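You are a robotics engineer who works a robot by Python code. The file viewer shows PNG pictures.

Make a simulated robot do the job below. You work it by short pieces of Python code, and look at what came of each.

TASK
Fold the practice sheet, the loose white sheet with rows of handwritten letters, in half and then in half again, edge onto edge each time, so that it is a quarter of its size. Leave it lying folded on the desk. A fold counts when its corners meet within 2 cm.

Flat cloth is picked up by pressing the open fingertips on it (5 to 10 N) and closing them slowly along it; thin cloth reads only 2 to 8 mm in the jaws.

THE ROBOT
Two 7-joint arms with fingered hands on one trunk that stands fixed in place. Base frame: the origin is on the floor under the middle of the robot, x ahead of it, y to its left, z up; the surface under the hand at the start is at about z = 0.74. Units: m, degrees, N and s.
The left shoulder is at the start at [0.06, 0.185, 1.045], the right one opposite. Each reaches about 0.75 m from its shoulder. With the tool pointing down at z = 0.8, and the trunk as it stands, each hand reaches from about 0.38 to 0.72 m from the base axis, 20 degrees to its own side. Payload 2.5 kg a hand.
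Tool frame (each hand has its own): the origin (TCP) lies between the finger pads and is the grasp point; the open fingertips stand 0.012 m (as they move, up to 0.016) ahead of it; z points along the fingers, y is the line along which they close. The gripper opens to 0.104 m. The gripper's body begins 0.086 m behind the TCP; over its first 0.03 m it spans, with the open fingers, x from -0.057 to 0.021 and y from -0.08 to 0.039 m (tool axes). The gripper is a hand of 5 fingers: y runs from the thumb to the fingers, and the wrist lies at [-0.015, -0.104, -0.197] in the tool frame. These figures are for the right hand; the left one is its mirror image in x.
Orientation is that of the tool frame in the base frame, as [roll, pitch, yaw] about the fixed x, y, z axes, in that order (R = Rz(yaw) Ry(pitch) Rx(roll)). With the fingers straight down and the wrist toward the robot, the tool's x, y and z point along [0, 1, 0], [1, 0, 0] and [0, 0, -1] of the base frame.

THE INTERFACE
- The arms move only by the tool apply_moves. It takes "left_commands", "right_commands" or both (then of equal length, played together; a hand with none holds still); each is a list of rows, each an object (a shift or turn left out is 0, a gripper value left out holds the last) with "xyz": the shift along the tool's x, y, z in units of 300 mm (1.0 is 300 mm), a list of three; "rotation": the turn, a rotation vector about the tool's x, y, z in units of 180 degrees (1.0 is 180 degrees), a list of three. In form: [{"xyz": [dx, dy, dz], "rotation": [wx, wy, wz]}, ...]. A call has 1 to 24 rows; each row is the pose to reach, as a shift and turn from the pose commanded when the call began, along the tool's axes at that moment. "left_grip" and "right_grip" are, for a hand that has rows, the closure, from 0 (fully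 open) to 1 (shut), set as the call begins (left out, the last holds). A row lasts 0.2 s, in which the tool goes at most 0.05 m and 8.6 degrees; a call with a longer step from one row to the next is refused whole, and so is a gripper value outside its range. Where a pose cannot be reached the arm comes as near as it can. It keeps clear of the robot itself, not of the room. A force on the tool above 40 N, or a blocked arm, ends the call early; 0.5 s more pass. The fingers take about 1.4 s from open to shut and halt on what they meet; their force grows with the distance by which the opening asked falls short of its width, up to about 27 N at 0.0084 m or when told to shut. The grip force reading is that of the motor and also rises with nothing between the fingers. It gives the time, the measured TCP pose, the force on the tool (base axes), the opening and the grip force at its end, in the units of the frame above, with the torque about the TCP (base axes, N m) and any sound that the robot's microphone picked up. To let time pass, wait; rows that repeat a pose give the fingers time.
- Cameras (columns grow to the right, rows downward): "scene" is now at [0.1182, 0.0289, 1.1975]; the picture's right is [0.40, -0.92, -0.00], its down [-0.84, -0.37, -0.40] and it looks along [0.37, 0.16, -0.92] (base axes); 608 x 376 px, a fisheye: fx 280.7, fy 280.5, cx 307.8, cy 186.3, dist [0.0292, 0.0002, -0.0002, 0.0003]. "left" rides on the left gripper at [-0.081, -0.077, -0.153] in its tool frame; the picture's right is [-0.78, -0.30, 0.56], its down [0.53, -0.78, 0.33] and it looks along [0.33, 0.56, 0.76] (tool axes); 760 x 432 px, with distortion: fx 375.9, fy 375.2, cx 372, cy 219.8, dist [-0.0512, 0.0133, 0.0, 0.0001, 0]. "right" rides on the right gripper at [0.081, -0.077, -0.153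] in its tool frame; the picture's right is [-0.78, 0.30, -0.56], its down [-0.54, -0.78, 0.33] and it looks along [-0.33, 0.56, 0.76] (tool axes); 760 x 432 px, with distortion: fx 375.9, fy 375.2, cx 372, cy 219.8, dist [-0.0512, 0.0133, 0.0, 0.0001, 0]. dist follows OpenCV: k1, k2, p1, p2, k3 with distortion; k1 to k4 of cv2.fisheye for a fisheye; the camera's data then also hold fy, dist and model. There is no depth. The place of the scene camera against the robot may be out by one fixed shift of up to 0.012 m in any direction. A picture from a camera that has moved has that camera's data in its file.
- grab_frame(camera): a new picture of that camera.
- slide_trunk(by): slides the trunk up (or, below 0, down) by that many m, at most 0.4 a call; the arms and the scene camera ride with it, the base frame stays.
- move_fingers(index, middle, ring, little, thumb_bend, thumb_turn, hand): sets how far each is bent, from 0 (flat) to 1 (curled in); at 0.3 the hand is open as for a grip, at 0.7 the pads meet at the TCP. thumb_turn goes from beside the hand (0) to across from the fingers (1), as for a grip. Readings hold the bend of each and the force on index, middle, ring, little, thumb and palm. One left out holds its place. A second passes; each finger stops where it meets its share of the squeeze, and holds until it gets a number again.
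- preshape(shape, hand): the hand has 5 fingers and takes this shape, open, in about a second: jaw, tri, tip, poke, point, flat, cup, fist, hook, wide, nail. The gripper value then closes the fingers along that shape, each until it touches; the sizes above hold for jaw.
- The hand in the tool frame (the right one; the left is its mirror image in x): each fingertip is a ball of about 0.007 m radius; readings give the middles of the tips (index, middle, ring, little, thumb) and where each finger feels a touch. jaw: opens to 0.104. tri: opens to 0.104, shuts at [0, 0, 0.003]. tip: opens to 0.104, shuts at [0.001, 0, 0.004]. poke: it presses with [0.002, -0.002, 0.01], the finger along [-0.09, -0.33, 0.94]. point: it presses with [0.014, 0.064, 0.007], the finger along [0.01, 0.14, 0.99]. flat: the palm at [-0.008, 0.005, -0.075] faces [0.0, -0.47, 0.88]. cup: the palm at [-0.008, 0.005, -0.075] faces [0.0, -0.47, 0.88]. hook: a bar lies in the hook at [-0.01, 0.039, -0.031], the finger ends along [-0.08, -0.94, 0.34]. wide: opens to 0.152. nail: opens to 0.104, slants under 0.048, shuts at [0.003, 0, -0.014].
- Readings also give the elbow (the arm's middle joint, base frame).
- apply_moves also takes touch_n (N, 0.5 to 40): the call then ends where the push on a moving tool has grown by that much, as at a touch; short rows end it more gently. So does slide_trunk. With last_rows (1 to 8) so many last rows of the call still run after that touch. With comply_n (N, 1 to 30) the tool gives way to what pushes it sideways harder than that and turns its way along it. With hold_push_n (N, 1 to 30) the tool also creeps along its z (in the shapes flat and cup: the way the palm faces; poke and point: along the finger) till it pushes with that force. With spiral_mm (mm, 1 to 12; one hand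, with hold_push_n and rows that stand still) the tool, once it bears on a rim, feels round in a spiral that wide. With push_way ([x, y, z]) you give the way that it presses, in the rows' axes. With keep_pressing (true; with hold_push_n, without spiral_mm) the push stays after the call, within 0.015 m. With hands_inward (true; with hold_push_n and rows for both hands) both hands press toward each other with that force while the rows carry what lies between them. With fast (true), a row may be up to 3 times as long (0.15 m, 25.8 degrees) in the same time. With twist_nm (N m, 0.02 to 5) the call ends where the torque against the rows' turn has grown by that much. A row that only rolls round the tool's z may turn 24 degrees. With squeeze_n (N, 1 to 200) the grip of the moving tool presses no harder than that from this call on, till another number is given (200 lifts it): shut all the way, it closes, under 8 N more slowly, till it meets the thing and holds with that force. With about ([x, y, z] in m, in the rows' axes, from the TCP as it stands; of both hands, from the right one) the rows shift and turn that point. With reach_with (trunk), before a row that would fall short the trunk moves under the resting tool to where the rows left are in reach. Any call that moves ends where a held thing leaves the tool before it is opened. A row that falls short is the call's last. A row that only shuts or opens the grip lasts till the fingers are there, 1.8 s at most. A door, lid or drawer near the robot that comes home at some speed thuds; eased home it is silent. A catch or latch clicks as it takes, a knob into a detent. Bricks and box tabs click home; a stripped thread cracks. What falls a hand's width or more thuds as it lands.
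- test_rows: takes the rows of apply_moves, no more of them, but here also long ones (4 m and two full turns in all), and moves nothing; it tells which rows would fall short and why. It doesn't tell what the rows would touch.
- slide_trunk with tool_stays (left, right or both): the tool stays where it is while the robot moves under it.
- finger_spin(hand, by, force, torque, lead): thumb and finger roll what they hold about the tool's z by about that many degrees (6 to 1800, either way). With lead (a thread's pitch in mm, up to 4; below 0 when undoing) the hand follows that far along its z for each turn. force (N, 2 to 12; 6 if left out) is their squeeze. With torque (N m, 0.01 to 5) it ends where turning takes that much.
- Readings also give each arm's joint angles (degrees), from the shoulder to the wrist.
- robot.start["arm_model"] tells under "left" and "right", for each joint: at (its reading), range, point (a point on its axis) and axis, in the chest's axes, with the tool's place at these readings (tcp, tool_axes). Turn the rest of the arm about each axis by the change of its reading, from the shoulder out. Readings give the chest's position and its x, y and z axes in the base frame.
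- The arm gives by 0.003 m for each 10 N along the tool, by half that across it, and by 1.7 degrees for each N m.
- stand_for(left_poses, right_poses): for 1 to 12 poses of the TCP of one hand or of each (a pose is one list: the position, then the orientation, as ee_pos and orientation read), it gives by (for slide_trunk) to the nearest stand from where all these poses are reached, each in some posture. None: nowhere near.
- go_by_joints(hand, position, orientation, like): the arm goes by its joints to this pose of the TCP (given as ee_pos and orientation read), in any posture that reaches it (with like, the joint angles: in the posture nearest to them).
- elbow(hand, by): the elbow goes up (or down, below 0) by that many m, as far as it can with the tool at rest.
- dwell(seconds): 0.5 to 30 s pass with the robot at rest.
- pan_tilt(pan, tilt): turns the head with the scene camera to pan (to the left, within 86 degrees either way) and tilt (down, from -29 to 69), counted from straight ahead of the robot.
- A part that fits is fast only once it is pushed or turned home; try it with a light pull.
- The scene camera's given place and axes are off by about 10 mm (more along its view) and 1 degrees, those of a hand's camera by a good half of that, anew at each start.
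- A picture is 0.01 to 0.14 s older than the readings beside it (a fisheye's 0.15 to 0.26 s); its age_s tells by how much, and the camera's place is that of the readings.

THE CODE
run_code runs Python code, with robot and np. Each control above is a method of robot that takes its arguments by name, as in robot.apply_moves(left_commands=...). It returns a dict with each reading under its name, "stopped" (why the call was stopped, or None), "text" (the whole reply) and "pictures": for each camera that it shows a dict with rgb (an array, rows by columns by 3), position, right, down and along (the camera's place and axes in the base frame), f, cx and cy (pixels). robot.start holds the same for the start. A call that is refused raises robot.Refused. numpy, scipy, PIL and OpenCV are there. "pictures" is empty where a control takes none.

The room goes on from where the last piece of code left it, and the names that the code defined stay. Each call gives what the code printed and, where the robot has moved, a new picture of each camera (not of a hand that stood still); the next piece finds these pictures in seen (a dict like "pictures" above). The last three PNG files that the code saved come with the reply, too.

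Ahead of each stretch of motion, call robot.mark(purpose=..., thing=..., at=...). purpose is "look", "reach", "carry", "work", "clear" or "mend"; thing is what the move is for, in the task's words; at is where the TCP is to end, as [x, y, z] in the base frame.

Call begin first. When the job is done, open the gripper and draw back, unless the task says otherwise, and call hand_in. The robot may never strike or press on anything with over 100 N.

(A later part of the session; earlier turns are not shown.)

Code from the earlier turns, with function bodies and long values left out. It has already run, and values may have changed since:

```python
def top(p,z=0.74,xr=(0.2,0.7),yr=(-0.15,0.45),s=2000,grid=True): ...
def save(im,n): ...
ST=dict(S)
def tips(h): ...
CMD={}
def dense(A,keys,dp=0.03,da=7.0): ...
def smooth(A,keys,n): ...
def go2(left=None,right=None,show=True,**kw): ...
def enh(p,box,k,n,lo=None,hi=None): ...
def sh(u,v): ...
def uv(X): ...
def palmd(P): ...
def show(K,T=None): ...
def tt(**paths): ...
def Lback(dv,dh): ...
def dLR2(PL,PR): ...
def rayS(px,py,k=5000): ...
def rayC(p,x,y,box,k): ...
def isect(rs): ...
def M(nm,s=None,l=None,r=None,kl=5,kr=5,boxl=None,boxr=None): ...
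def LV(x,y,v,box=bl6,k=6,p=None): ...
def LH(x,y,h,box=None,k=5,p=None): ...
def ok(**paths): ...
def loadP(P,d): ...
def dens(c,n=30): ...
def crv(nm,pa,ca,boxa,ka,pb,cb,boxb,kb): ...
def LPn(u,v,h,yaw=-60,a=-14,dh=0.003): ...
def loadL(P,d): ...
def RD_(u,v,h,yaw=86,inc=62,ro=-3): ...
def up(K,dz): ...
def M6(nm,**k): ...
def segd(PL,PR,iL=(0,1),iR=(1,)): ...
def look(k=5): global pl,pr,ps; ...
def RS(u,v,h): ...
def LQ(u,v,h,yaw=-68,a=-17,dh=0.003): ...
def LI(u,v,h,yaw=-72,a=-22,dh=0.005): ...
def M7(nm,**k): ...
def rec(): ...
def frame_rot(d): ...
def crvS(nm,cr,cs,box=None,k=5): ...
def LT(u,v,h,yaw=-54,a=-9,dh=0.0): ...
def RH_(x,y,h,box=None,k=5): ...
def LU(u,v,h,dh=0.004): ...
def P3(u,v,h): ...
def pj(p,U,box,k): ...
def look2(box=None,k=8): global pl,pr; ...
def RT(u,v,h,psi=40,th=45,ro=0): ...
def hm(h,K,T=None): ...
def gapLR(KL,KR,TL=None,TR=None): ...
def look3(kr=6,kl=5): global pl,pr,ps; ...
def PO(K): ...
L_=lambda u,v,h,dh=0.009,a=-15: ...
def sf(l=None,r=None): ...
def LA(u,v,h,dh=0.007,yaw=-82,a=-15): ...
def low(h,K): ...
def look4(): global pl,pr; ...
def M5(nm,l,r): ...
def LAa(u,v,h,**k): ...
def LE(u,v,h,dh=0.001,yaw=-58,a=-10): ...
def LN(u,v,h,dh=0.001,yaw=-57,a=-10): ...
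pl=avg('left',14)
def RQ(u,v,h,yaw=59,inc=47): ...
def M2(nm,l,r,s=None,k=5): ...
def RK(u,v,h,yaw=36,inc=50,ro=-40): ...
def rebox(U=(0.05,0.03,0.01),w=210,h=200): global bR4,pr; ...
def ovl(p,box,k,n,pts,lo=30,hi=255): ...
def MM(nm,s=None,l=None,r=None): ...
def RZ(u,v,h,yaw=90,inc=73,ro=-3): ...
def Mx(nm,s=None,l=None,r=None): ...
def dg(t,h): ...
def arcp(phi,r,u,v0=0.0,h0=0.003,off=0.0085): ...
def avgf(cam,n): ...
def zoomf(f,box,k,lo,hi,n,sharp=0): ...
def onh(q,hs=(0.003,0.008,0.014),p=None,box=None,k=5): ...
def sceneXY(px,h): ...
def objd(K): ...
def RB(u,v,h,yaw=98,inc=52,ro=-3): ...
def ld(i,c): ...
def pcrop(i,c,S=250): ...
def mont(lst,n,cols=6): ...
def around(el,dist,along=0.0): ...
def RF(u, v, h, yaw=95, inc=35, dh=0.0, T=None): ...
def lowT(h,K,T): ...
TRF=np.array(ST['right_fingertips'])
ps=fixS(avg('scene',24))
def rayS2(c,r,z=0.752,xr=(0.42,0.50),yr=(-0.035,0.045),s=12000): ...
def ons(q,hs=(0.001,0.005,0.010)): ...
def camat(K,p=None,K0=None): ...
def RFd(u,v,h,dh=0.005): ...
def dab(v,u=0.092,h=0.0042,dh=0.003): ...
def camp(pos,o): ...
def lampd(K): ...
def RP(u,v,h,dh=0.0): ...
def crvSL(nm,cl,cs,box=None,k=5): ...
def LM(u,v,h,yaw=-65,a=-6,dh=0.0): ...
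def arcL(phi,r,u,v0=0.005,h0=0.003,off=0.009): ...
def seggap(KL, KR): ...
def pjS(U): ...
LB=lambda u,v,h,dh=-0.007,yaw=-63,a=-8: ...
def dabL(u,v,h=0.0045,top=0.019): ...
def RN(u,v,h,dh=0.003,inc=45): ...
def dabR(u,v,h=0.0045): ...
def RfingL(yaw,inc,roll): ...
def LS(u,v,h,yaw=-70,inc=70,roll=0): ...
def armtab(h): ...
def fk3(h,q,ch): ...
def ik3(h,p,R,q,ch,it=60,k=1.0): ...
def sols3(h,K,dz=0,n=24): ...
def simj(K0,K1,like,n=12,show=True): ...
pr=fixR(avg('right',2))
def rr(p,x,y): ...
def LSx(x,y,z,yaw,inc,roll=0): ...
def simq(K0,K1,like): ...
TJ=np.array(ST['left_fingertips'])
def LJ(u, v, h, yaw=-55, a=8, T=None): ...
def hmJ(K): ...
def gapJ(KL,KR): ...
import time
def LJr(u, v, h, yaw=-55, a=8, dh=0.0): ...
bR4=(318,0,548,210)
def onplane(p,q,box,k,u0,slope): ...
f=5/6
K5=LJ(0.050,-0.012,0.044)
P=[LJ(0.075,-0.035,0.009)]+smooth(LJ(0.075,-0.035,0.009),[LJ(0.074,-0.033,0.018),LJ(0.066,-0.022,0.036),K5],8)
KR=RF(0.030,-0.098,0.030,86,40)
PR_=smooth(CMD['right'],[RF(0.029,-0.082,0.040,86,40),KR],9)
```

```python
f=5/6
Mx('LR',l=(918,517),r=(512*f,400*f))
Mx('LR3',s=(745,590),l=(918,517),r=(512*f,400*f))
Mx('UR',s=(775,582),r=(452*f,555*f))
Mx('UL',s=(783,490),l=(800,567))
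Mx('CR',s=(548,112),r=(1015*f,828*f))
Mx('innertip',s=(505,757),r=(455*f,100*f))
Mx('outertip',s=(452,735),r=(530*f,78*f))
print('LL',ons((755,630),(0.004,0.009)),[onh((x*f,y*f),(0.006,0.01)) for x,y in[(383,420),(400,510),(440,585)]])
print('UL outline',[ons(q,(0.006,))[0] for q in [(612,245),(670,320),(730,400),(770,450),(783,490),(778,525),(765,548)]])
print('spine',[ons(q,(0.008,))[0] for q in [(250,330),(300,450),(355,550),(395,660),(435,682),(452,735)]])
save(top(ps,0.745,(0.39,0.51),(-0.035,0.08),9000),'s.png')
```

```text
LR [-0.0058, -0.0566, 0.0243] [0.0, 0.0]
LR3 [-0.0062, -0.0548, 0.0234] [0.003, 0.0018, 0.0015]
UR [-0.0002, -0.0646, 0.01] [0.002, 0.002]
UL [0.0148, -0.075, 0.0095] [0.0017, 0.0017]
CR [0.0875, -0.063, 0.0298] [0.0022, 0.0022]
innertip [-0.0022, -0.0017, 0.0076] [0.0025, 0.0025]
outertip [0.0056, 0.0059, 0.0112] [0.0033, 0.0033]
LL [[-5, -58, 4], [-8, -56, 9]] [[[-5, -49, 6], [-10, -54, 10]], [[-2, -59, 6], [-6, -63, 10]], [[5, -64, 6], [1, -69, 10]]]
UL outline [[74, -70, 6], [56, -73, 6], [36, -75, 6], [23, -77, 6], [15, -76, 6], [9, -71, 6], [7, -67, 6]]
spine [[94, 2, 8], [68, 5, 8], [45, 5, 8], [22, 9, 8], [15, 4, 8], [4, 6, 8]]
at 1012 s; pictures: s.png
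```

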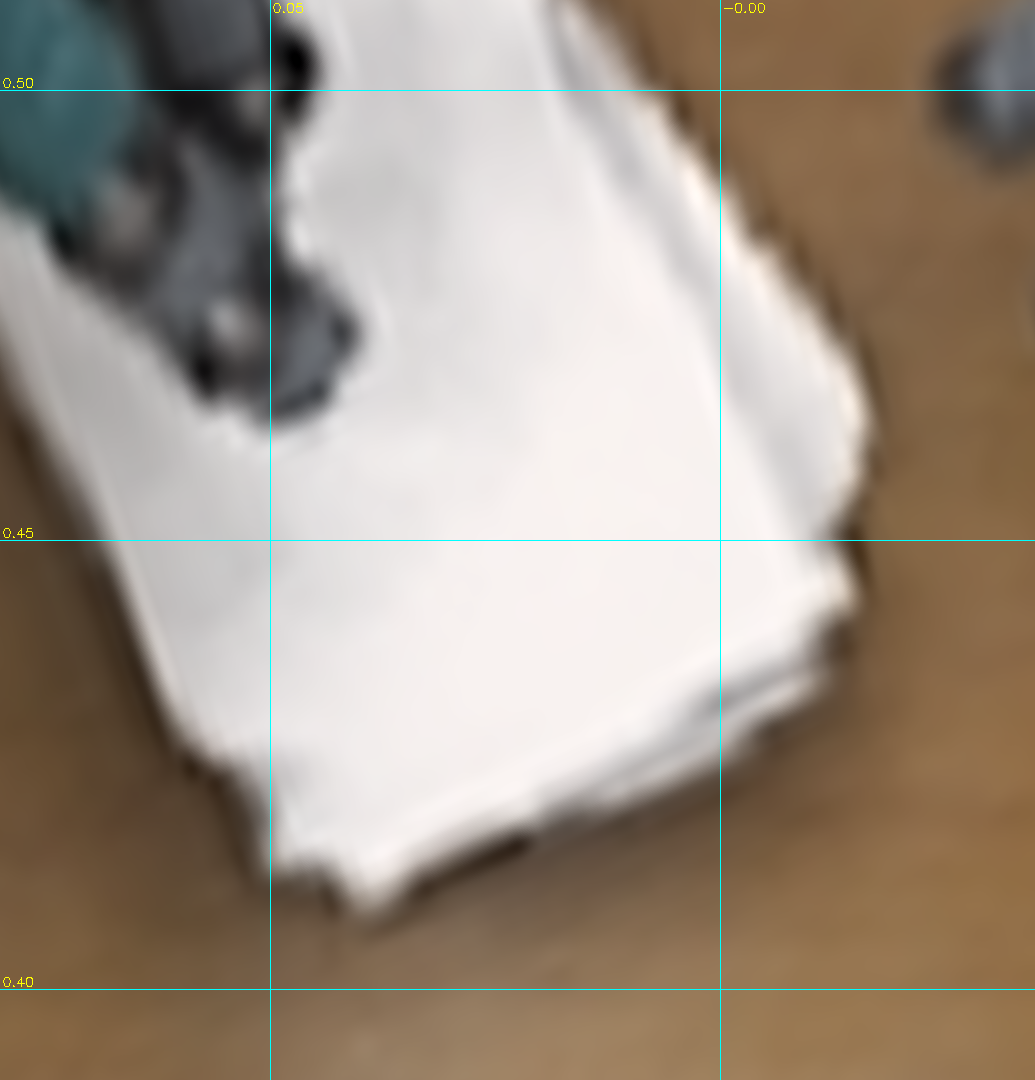

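```python
def LI(u,v,h,dh=-0.008,yaw=-55,a=8):
    K=LJr(u,v,h,yaw,a,dh); return (np.r_[sh(u,v),0.74+h]-K[1]@TJ[0],K[1])
def RI(u,v,h,yaw=75,inc=42,dh=-0.005):
    K=RF(u,v,h,yaw,inc,dh); return (np.r_[sh(u,v),0.74+h]-K[1]@TRF[0],K[1])
KL=LI(-0.0035,-0.041,0.0045); show(KL,TJ); print(np.min(palmd(KL)))
for yaw in (65,75,85):
    K=RI(0.027,-0.072,0.004,yaw); show(K,TRF); print(gapJ(KL,K),gapJ(KL,RI(0.017,-0.064,0.004,yaw)),objd(K),tt(right=dense(CMD['right'],[K],dp=0.03,da=6))[:100])
print(tt(left=dense(CMD['left'],[KL],dp=0.03,da=6))[:200])
```

```text
[[-0.0035, -0.041, 0.0045], [0.0137, -0.0438, 0.0073], [0.029, -0.0424, 0.0125], [0.0462, -0.0343, 0.034], [-0.1225, 0.0606, 0.0639]]
0.11
[[0.027, -0.072, 0.004], [0.0517, -0.073, 0.009], [0.0628, -0.0872, 0.0246], [0.0637, -0.1066, 0.0505], [-0.1407, -0.1342, 0.0364]]
0.0128 0.0027 {'eraser': 0.135, 'ball2': 0.281, 'tray1': 0.178, 'tray2': 0.155, 'tray3': 0.172} every row is in reach
[[0.027, -0.072, 0.004], [0.0515, -0.0687, 0.009], [0.0649, -0.0808, 0.0246], [0.0692, -0.0997, 0.0505], [-0.1273, -0.1624, 0.0364]]
0.0128 0.0027 {'eraser': 0.13, 'ball2': 0.273, 'tray1': 0.174, 'tray2': 0.155, 'tray3': 0.166} every row is in reach
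[[0.027, -0.072, 0.004], [0.0506, -0.0645, 0.009], [0.0658, -0.0741, 0.0246], [0.0734, -0.0919, 0.0505], [-0.1093, -0.1878, 0.0364]]
0.0128 0.0005 {'eraser': 0.128, 'ball2': 0.259, 'tray1': 0.172, 'tray2': 0.154, 'tray3': 0.16} every row is in reach
every row is in reach
at 1012 s; pictures: scene
```

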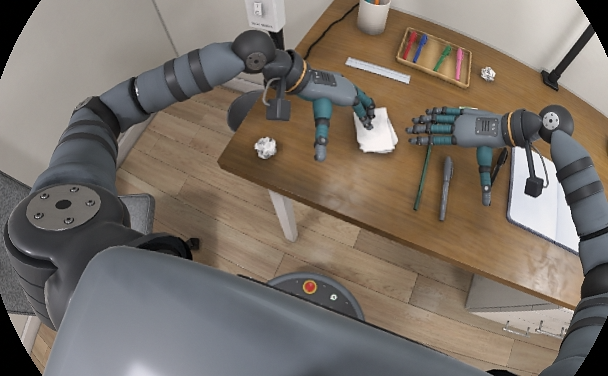

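```python
keys=[LI(0.010,-0.026,0.040),LI(-0.002,-0.038,0.026),LI(-0.0035,-0.041,0.012)]
KL=LI(-0.0035,-0.041,0.005)
P=smooth(CMD['left'],keys,11)+[LI(-0.0035,-0.041,0.0085),LI(-0.0035,-0.041,0.0062),KL,KL]
KR=RI(0.027,-0.076,0.024,68,42,-0.004)
PR_=smooth(CMD['right'],[KR],15)
print(min(gapJ(a,b) for a,b in zip(P,PR_))); ok(left=P,right=PR_)
robot.mark(purpose='reach',thing='practice sheet',at=KL[0].tolist())
r=go2(left=P,right=PR_)
print(uv(tips('left')).round(4),uv(tips('right')).round(4))
rebox((0.03,-0.05,0.01),200,190); look3()
```

```text
0.0164
stopped: None t 1014.9 chest [0.0044, 0.0001, 1.0548]
left [0.4023, 0.0541, 0.7433] [172.7, -8.7, 34.1] F [-1.1, 0.6, 2.3] w 0.1548 g 0.0 ff [0.1, 0.0, 0.1, 0.1, 0.0, 0.0] q [39.3, 48.3, -61.4, 122.1, 42.2, -52.9, 8.3]
right [0.4917, -0.1083, 0.7633] [-169.8, 26.6, -175.6] F [0.0, -0.1, -0.6] w 0.167 g 0.1 ff [0.2, 0.1, 0.0, 0.0, 0.1, 0.0] q [56.5, 45.4, -64.9, 101.0, -110.2, 57.0, 128.2]
[[-0.0033 -0.0436  0.0066]
 [ 0.0135 -0.0439  0.0087]
 [ 0.0287 -0.0431  0.0143]
 [ 0.0448 -0.0353  0.0358]
 [-0.1226  0.0626  0.0635]] [[ 0.0255 -0.0753  0.0252]
 [ 0.0504 -0.0763  0.0286]
 [ 0.0628 -0.0921  0.0433]
 [ 0.0645 -0.1126  0.0682]
 [-0.1405 -0.1378  0.0604]]
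(312, 1, 512, 191)
R [[0.0504, -0.0763, 0.0286]] L [[-0.0033, -0.0436, 0.0066], [0.0135, -0.0439, 0.0087]]
at 1015 s; pictures: scene, right, left, r.png, s.png, l.png
```

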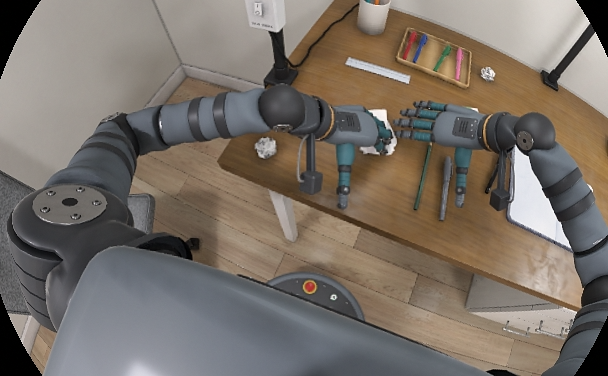

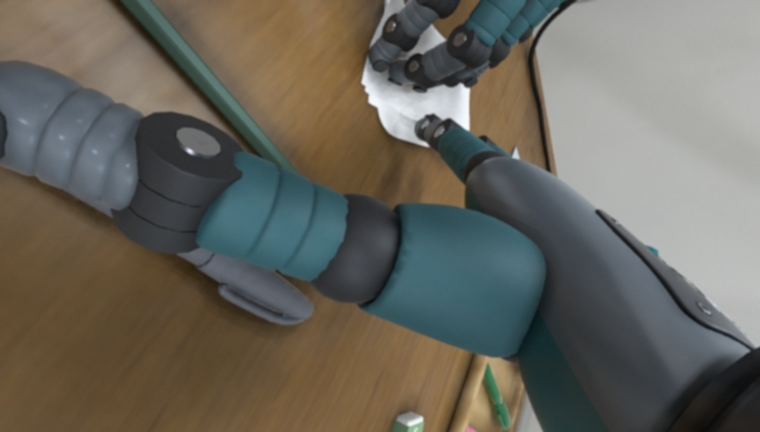

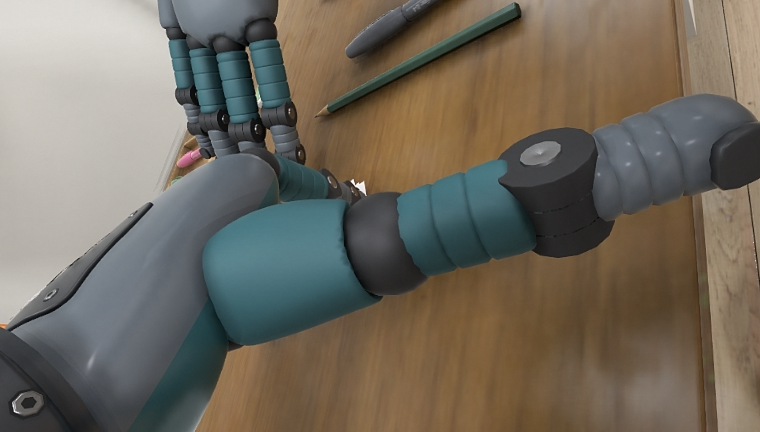

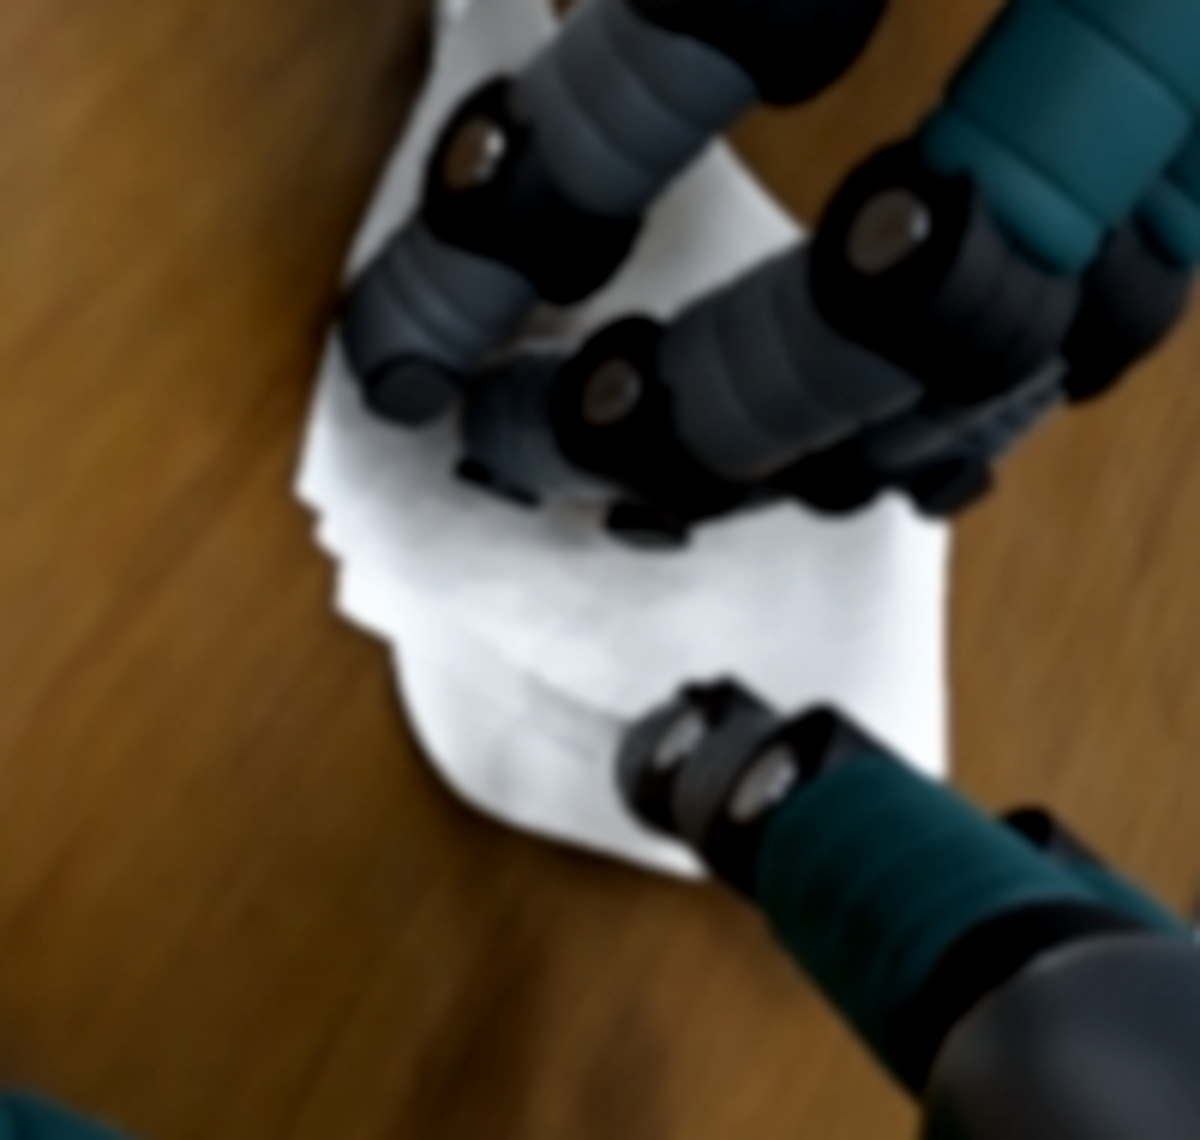

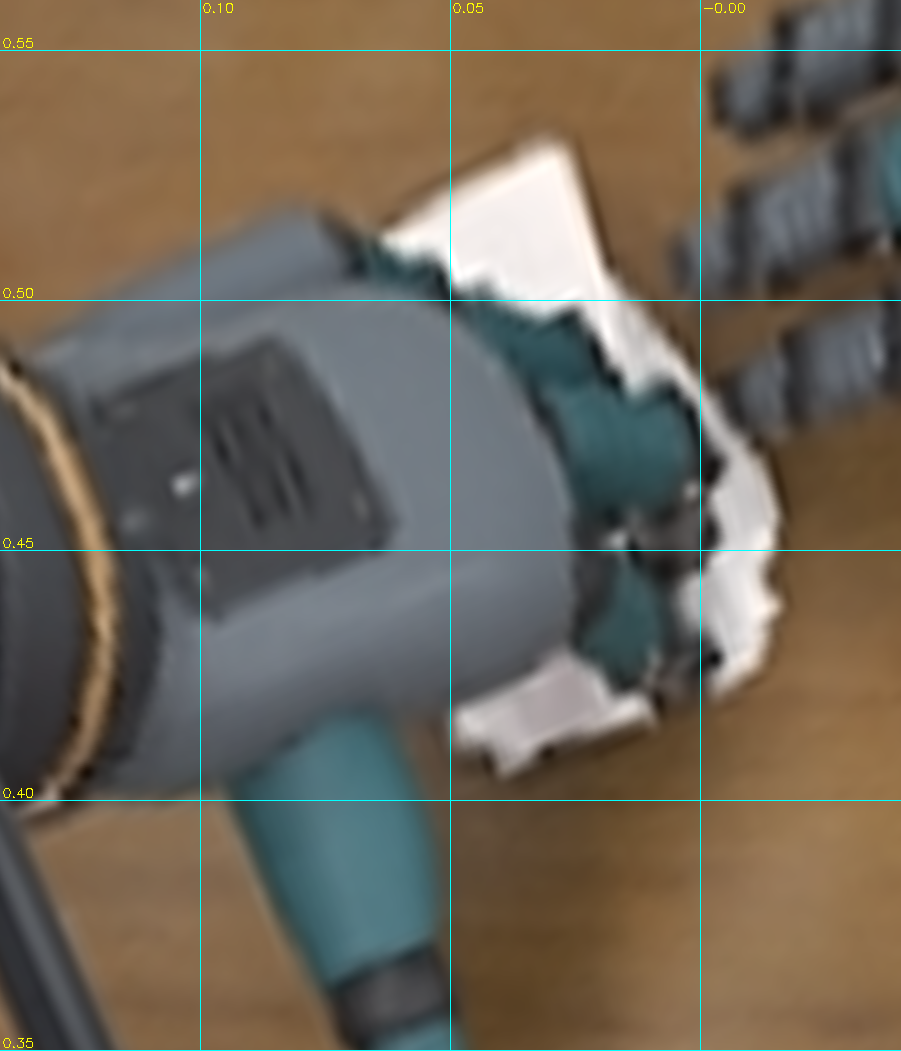

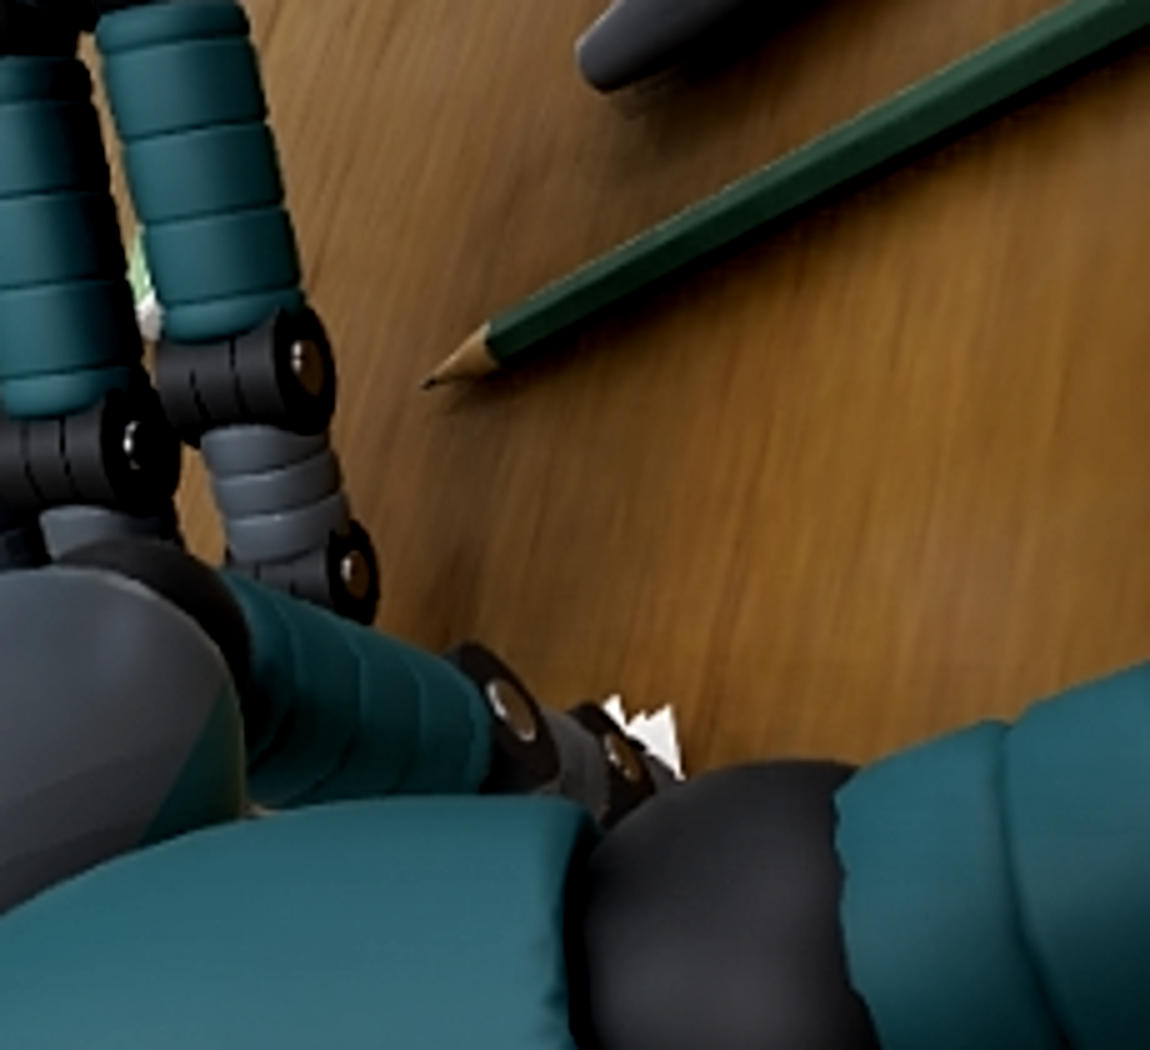

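```python
f=5/6
Mx('LR',s=(760,672),l=(668,706),r=(297*f,492*f))
Mx('LL',l=(640,714),r=(318*f,540*f))
Mx('UR',s=(782,607),l=(617,696),r=(337*f,608*f))
for nm,q in [('LR',(297,492)),('LL',(318,540)),('UR',(337,608)),('UL',(392,640)),('UL',(405,710)),('UL',(440,775)),('UL',(490,815)),('UL',(600,850)),('UL',(700,880)),('URe',(530,690)),('URe',(600,750)),('near',(345,280)),('near',(430,80))]:
    print(nm,onh((q[0]*f,q[1]*f),(0.001,0.004,0.008)))
print([ons(q,(0.004,))[0] for q in [(605,275),(660,345),(720,415),(762,465),(778,520),(768,570),(782,607),(760,672),(715,700),(650,722),(503,775),(455,745)]])
print(pj(pr,(0.027,-0.072,0.001),bR4,6),pj(pr,tuple(uv(tips('left'))[0]),bR4,6),pj(pr,tuple(uv(tips('right'))[0]),bR4,6))
enh(pr,(350,60,450,160),12,'r.png',110,255)
```

```text
LR [-0.009, -0.058, 0.0013] [0.0029, 0.0023, 0.0011]
LL [-0.0034, -0.0616, 0.0016] [0.0011, 0.0011]
UR [-0.0012, -0.0666, 0.002] [0.0016, 0.0016, 0.0005]
LR [[-8, -59, 1], [-12, -61, 4], [-16, -64, 8]]
LL [[-4, -62, 1], [-8, -64, 4], [-12, -67, 8]]
UR [[0, -66, 1], [-4, -68, 4], [-8, -71, 8]]
UL [[9, -66, 1], [5, -68, 4], [0, -70, 8]]
UL [[13, -71, 1], [9, -73, 4], [4, -76, 8]]
UL [[20, -75, 1], [16, -77, 4], [10, -79, 8]]
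UL [[29, -76, 1], [25, -78, 4], [20, -80, 8]]
UL [[51, -72, 1], [47, -74, 4], [40, -76, 8]]
UL [[74, -68, 1], [69, -70, 4], [62, -72, 8]]
URe [[33, -61, 1], [29, -63, 4], [23, -66, 8]]
URe [[48, -62, 1], [44, -64, 4], [38, -66, 8]]
near [[-6, -37, 1], [-10, -39, 4], [-14, -43, 8]]
near [[1, -11, 1], [-2, -14, 4], [-7, -19, 8]]
[[71, -67, 4], [54, -69, 4], [36, -73, 4], [23, -75, 4], [12, -73, 4], [4, -66, 4], [-4, -65, 4], [-13, -55, 4], [-14, -44, 4], [-11, -31, 4], [-6, 0, 4], [4, 6, 4]]
[483. 770.] [402. 353.] [680. 775.]
at 1015 s; pictures: r.png
```

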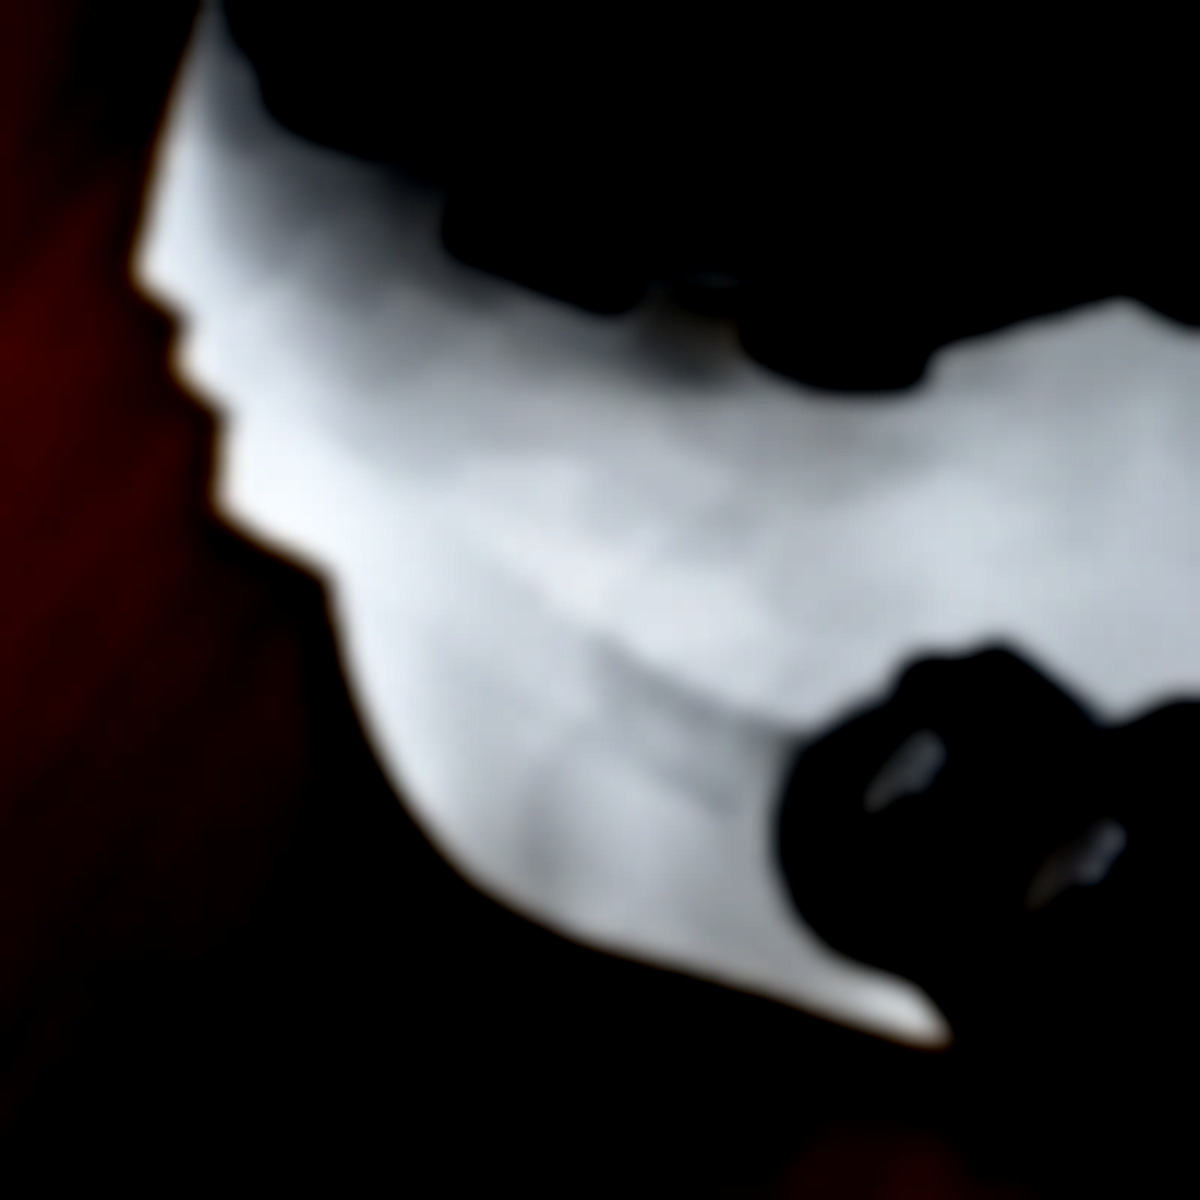

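```python
import os,glob
L=[]
for k,v in list(globals().items()):
    if isinstance(v,dict) and 'rgb' in v: L.append((k,np.shape(v['rgb']),np.round(v['position'],3).tolist()))
    elif isinstance(v,dict) and any(isinstance(x,dict) and 'rgb' in x for x in v.values()): L.append((k,'dict',list(v.keys())[:6]))
for l in L: print(l)
print(os.getcwd(),[(f,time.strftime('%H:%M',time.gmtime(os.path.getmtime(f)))) for f in sorted(glob.glob('*'),key=os.path.getmtime)][-60:])
```

```text
('seen', 'dict', ['scene', 'right', 'left'])
('p', (432, 760, 3), [0.289, 0.185, 0.917])
('sc', (376, 608, 3), [0.118, 0.029, 1.323])
('_', (432, 760, 3), [0.418, -0.085, 0.924])
('sc1', (376, 608, 3), [0.118, 0.03, 1.322])
('r1', (432, 760, 3), [0.389, -0.14, 0.915])
('sc2', (376, 608, 3), [0.117, 0.029, 1.323])
('r2', (432, 760, 3), [0.298, -0.162, 0.849])
('l3', (432, 760, 3), [0.043, 0.021, 0.765])
('sc3', (376, 608, 3), [0.116, 0.028, 1.323])
('l4', (432, 760, 3), [0.435, 0.027, 0.988])
('r4', (432, 760, 3), [0.298, -0.165, 0.85])
('sc4', (376, 608, 3), [0.119, 0.028, 1.323])
('l5', (432, 760, 3), [0.512, 0.026, 0.933])
('r5', (432, 760, 3), [0.297, -0.163, 0.85])
('sc5', (376, 608, 3), [0.119, 0.027, 1.322])
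('l6', (432, 760, 3), [0.497, 0.003, 0.944])
('r6', (432, 760, 3), [0.294, -0.167, 0.834])
('sc6', (376, 608, 3), [0.118, 0.027, 1.322])
('pl', (432, 760, 3), [0.267, 0.076, 0.87])
('l7', (432, 760, 3), [0.497, 0.004, 0.943])
('r7', (432, 760, 3), [0.272, -0.192, 0.858])
('sc7', (376, 608, 3), [0.119, 0.027, 1.322])
('l8', (432, 760, 3), [0.477, 0.011, 0.937])
('r8', (432, 760, 3), [0.242, -0.094, 0.858])
('sc8', (376, 608, 3), [0.119, 0.027, 1.322])
('l9', (432, 760, 3), [0.213, -0.027, 0.918])
('r9', (432, 760, 3), [0.3, -0.269, 0.9])
('sc9', (376, 608, 3), [0.117, 0.027, 1.321])
('c5', (432, 760, 3), [0.347, -0.037, 0.927])
('c3', (432, 760, 3), [0.35, 0.001, 0.928])
('ps', (376, 608, 3), [0.118, 0.028, 1.207])
('pr', (432, 760, 3), [0.351, -0.169, 0.872])
('pS', (376, 608, 3), [0.115, 0.028, 1.321])
('l_', (432, 760, 3), [0.238, 0.19, 0.86])
('pr_', (432, 760, 3), [0.262, -0.148, 0.85])
('pl_', (432, 760, 3), [0.119, 0.022, 0.845])
('st', 'dict', ['scene', 'right', 'left'])
('pb', (432, 760, 3), [0.258, -0.167, 0.9])
('prA', (432, 760, 3), [0.282, -0.185, 0.878])
('p0', (376, 608, 3), [0.118, 0.029, 1.198])
('pr0', (432, 760, 3), [0.297, -0.163, 0.812])
('ps1', (376, 608, 3), [0.117, 0.029, 1.242])
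('pp', (432, 760, 3), [0.433, -0.064, 1.115])
('pl2', (432, 760, 3), [0.211, 0.162, 0.84])
('ps2', (376, 608, 3), [0.118, 0.029, 1.207])
('pr2', (432, 760, 3), [0.336, -0.086, 0.946])
('s0', (376, 608, 3), [0.118, 0.029, 1.198])
('c863', (432, 760, 3), [0.438, -0.167, 0.871])
('c869', (432, 760, 3), [0.438, -0.146, 0.886])
('sc_', (376, 608, 3), [0.119, 0.028, 1.207])
('c856', (432, 760, 3), [0.447, -0.181, 0.939])
('scf', (376, 608, 3), [0.119, 0.028, 1.207])
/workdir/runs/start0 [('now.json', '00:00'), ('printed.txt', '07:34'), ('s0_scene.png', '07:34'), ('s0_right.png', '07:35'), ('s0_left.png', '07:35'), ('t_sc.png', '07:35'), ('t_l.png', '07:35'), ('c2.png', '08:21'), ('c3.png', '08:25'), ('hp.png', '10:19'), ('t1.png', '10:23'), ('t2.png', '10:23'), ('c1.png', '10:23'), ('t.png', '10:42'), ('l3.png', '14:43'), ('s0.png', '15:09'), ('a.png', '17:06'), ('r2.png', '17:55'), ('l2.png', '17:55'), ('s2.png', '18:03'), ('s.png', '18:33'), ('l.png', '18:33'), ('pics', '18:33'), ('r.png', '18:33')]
at 1015 s; pictures: none, as the robot has not moved
```

```python
from PIL import Image
ims=[np.clip(globals()[k]['rgb'],0,255).astype('uint8') for k in ['c856','c863','c869','pr2','pl2','pp']]
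Image.fromarray(np.vstack([np.hstack(ims[0:2]),np.hstack(ims[2:4]),np.hstack(ims[4:6])])).save('a.png')
```

```text
at 1015 s; pictures: a.png
```

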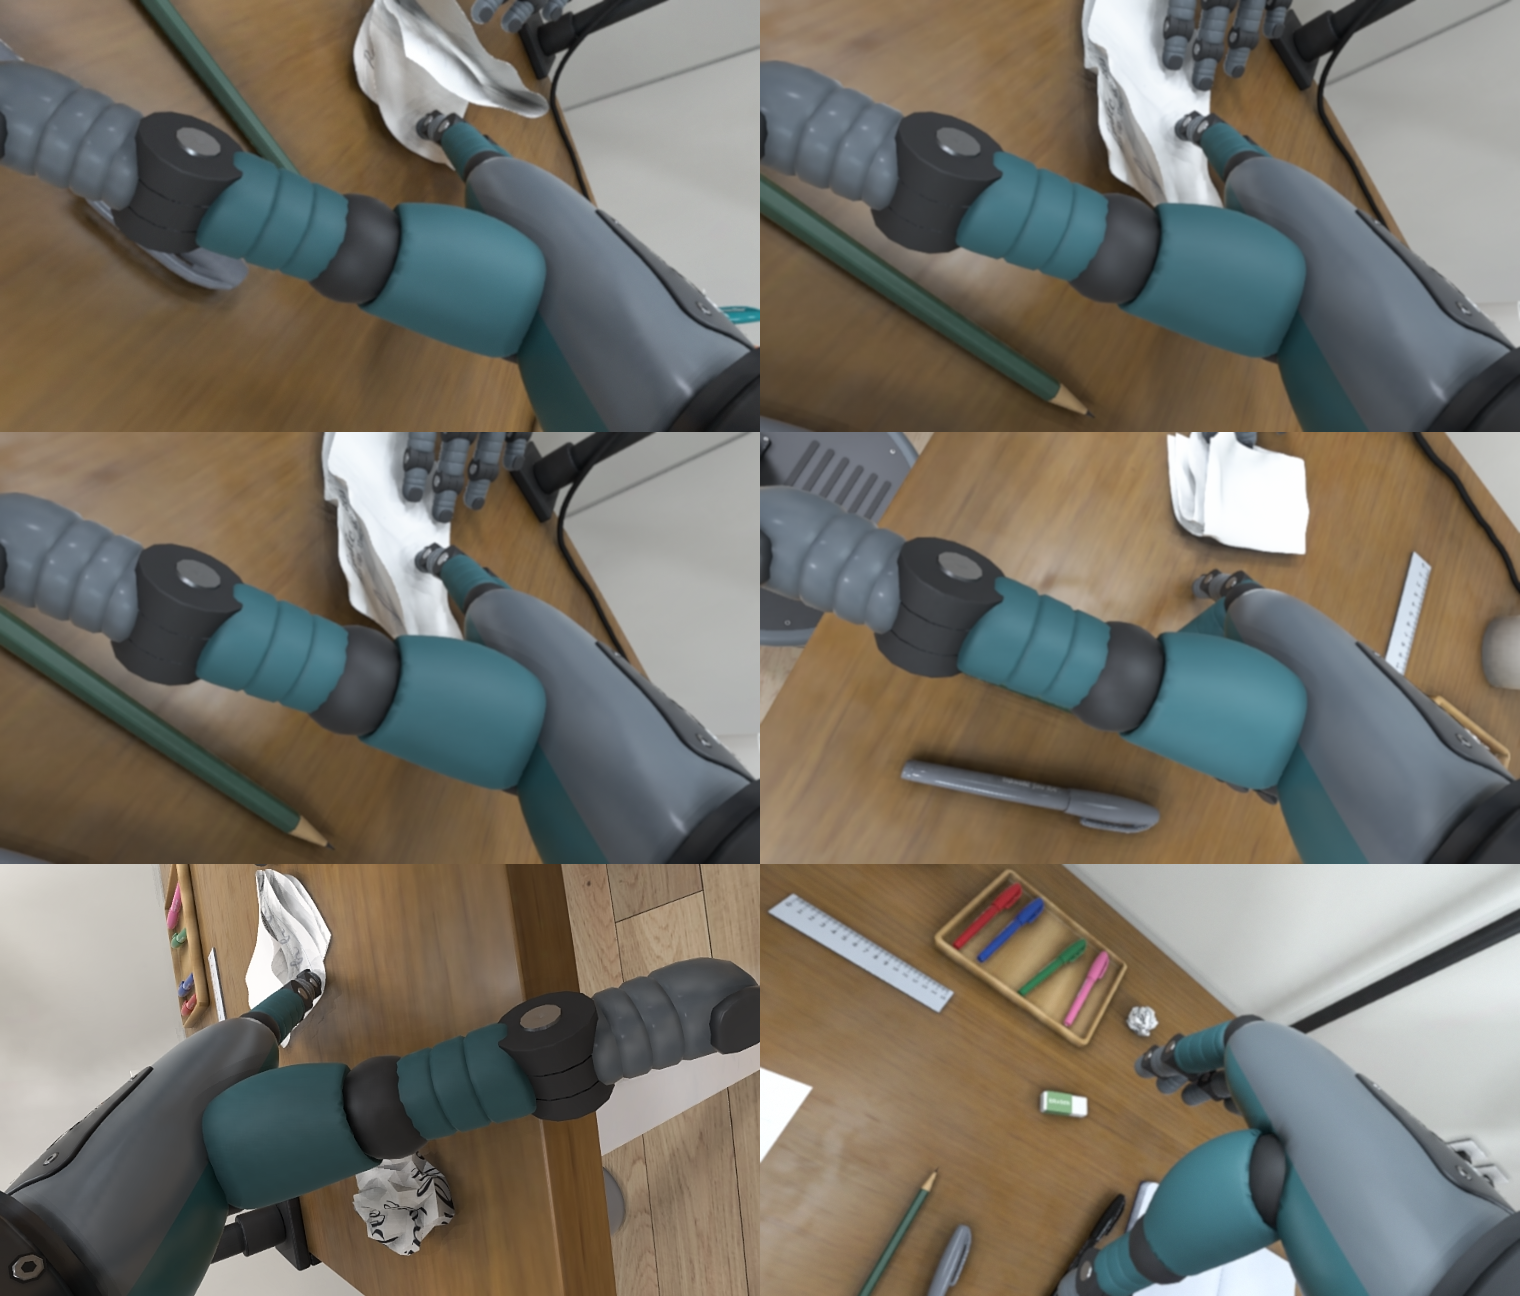

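```python
RI2=lambda u,v,h: RI(u,v,h,68,42,-0.004)
P=smooth(CMD['right'],[RI2(0.027,-0.0735,0.012),RI2(0.027,-0.0725,0.007)],5)+[RI2(0.027,-0.0725,0.0045),RI2(0.027,-0.0725,0.0035),RI2(0.027,-0.0725,0.0035)]
P+=[RI2(0.027-0.008*t,-0.0725+0.007*t,0.0035) for t in np.linspace(0.15,1,7)]; P+=[P[-1]]
print(min(gapJ(CMD['left'],K) for K in P)); ok(right=P)
robot.mark(purpose='work',thing='practice sheet',at=P[-1][0].tolist())
r=go2(right=P)
print(uv(tips('left')).round(4),uv(tips('right')).round(4),ST['left_wrist_force'])
rebox((0.02,-0.05,0.005),200,190); look3()
```

```text
0.0047
stopped: None t 1018.5 chest [0.0041, -0.0001, 1.0548]
right [0.4811, -0.1042, 0.7445] [-170.5, 26.7, -176.2] F [1.7, -0.8, 1.9] w 0.1679 g 0.0 ff [0.1, 0.0, 0.1, 0.0, 0.0, 0.0] q [53.2, 45.7, -65.5, 102.4, -113.4, 54.3, 129.8]
[[-0.0038 -0.0434  0.0069]
 [ 0.0125 -0.0423  0.0089]
 [ 0.0282 -0.043   0.0145]
 [ 0.0445 -0.0351  0.0359]
 [-0.1224  0.0635  0.0638]] [[ 0.0205 -0.0645  0.0076]
 [ 0.0436 -0.0678  0.011 ]
 [ 0.0559 -0.0838  0.0256]
 [ 0.0573 -0.1045  0.0504]
 [-0.1478 -0.1287  0.0411]] [-1.3, 0.1, 2.9]
(330, 10, 530, 200)
R [[0.0436, -0.0678, 0.011]] L [[-0.0038, -0.0434, 0.0069], [0.0125, -0.0423, 0.0089]]
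at 1019 s; pictures: scene, right, r.png, s.png, l.png
```

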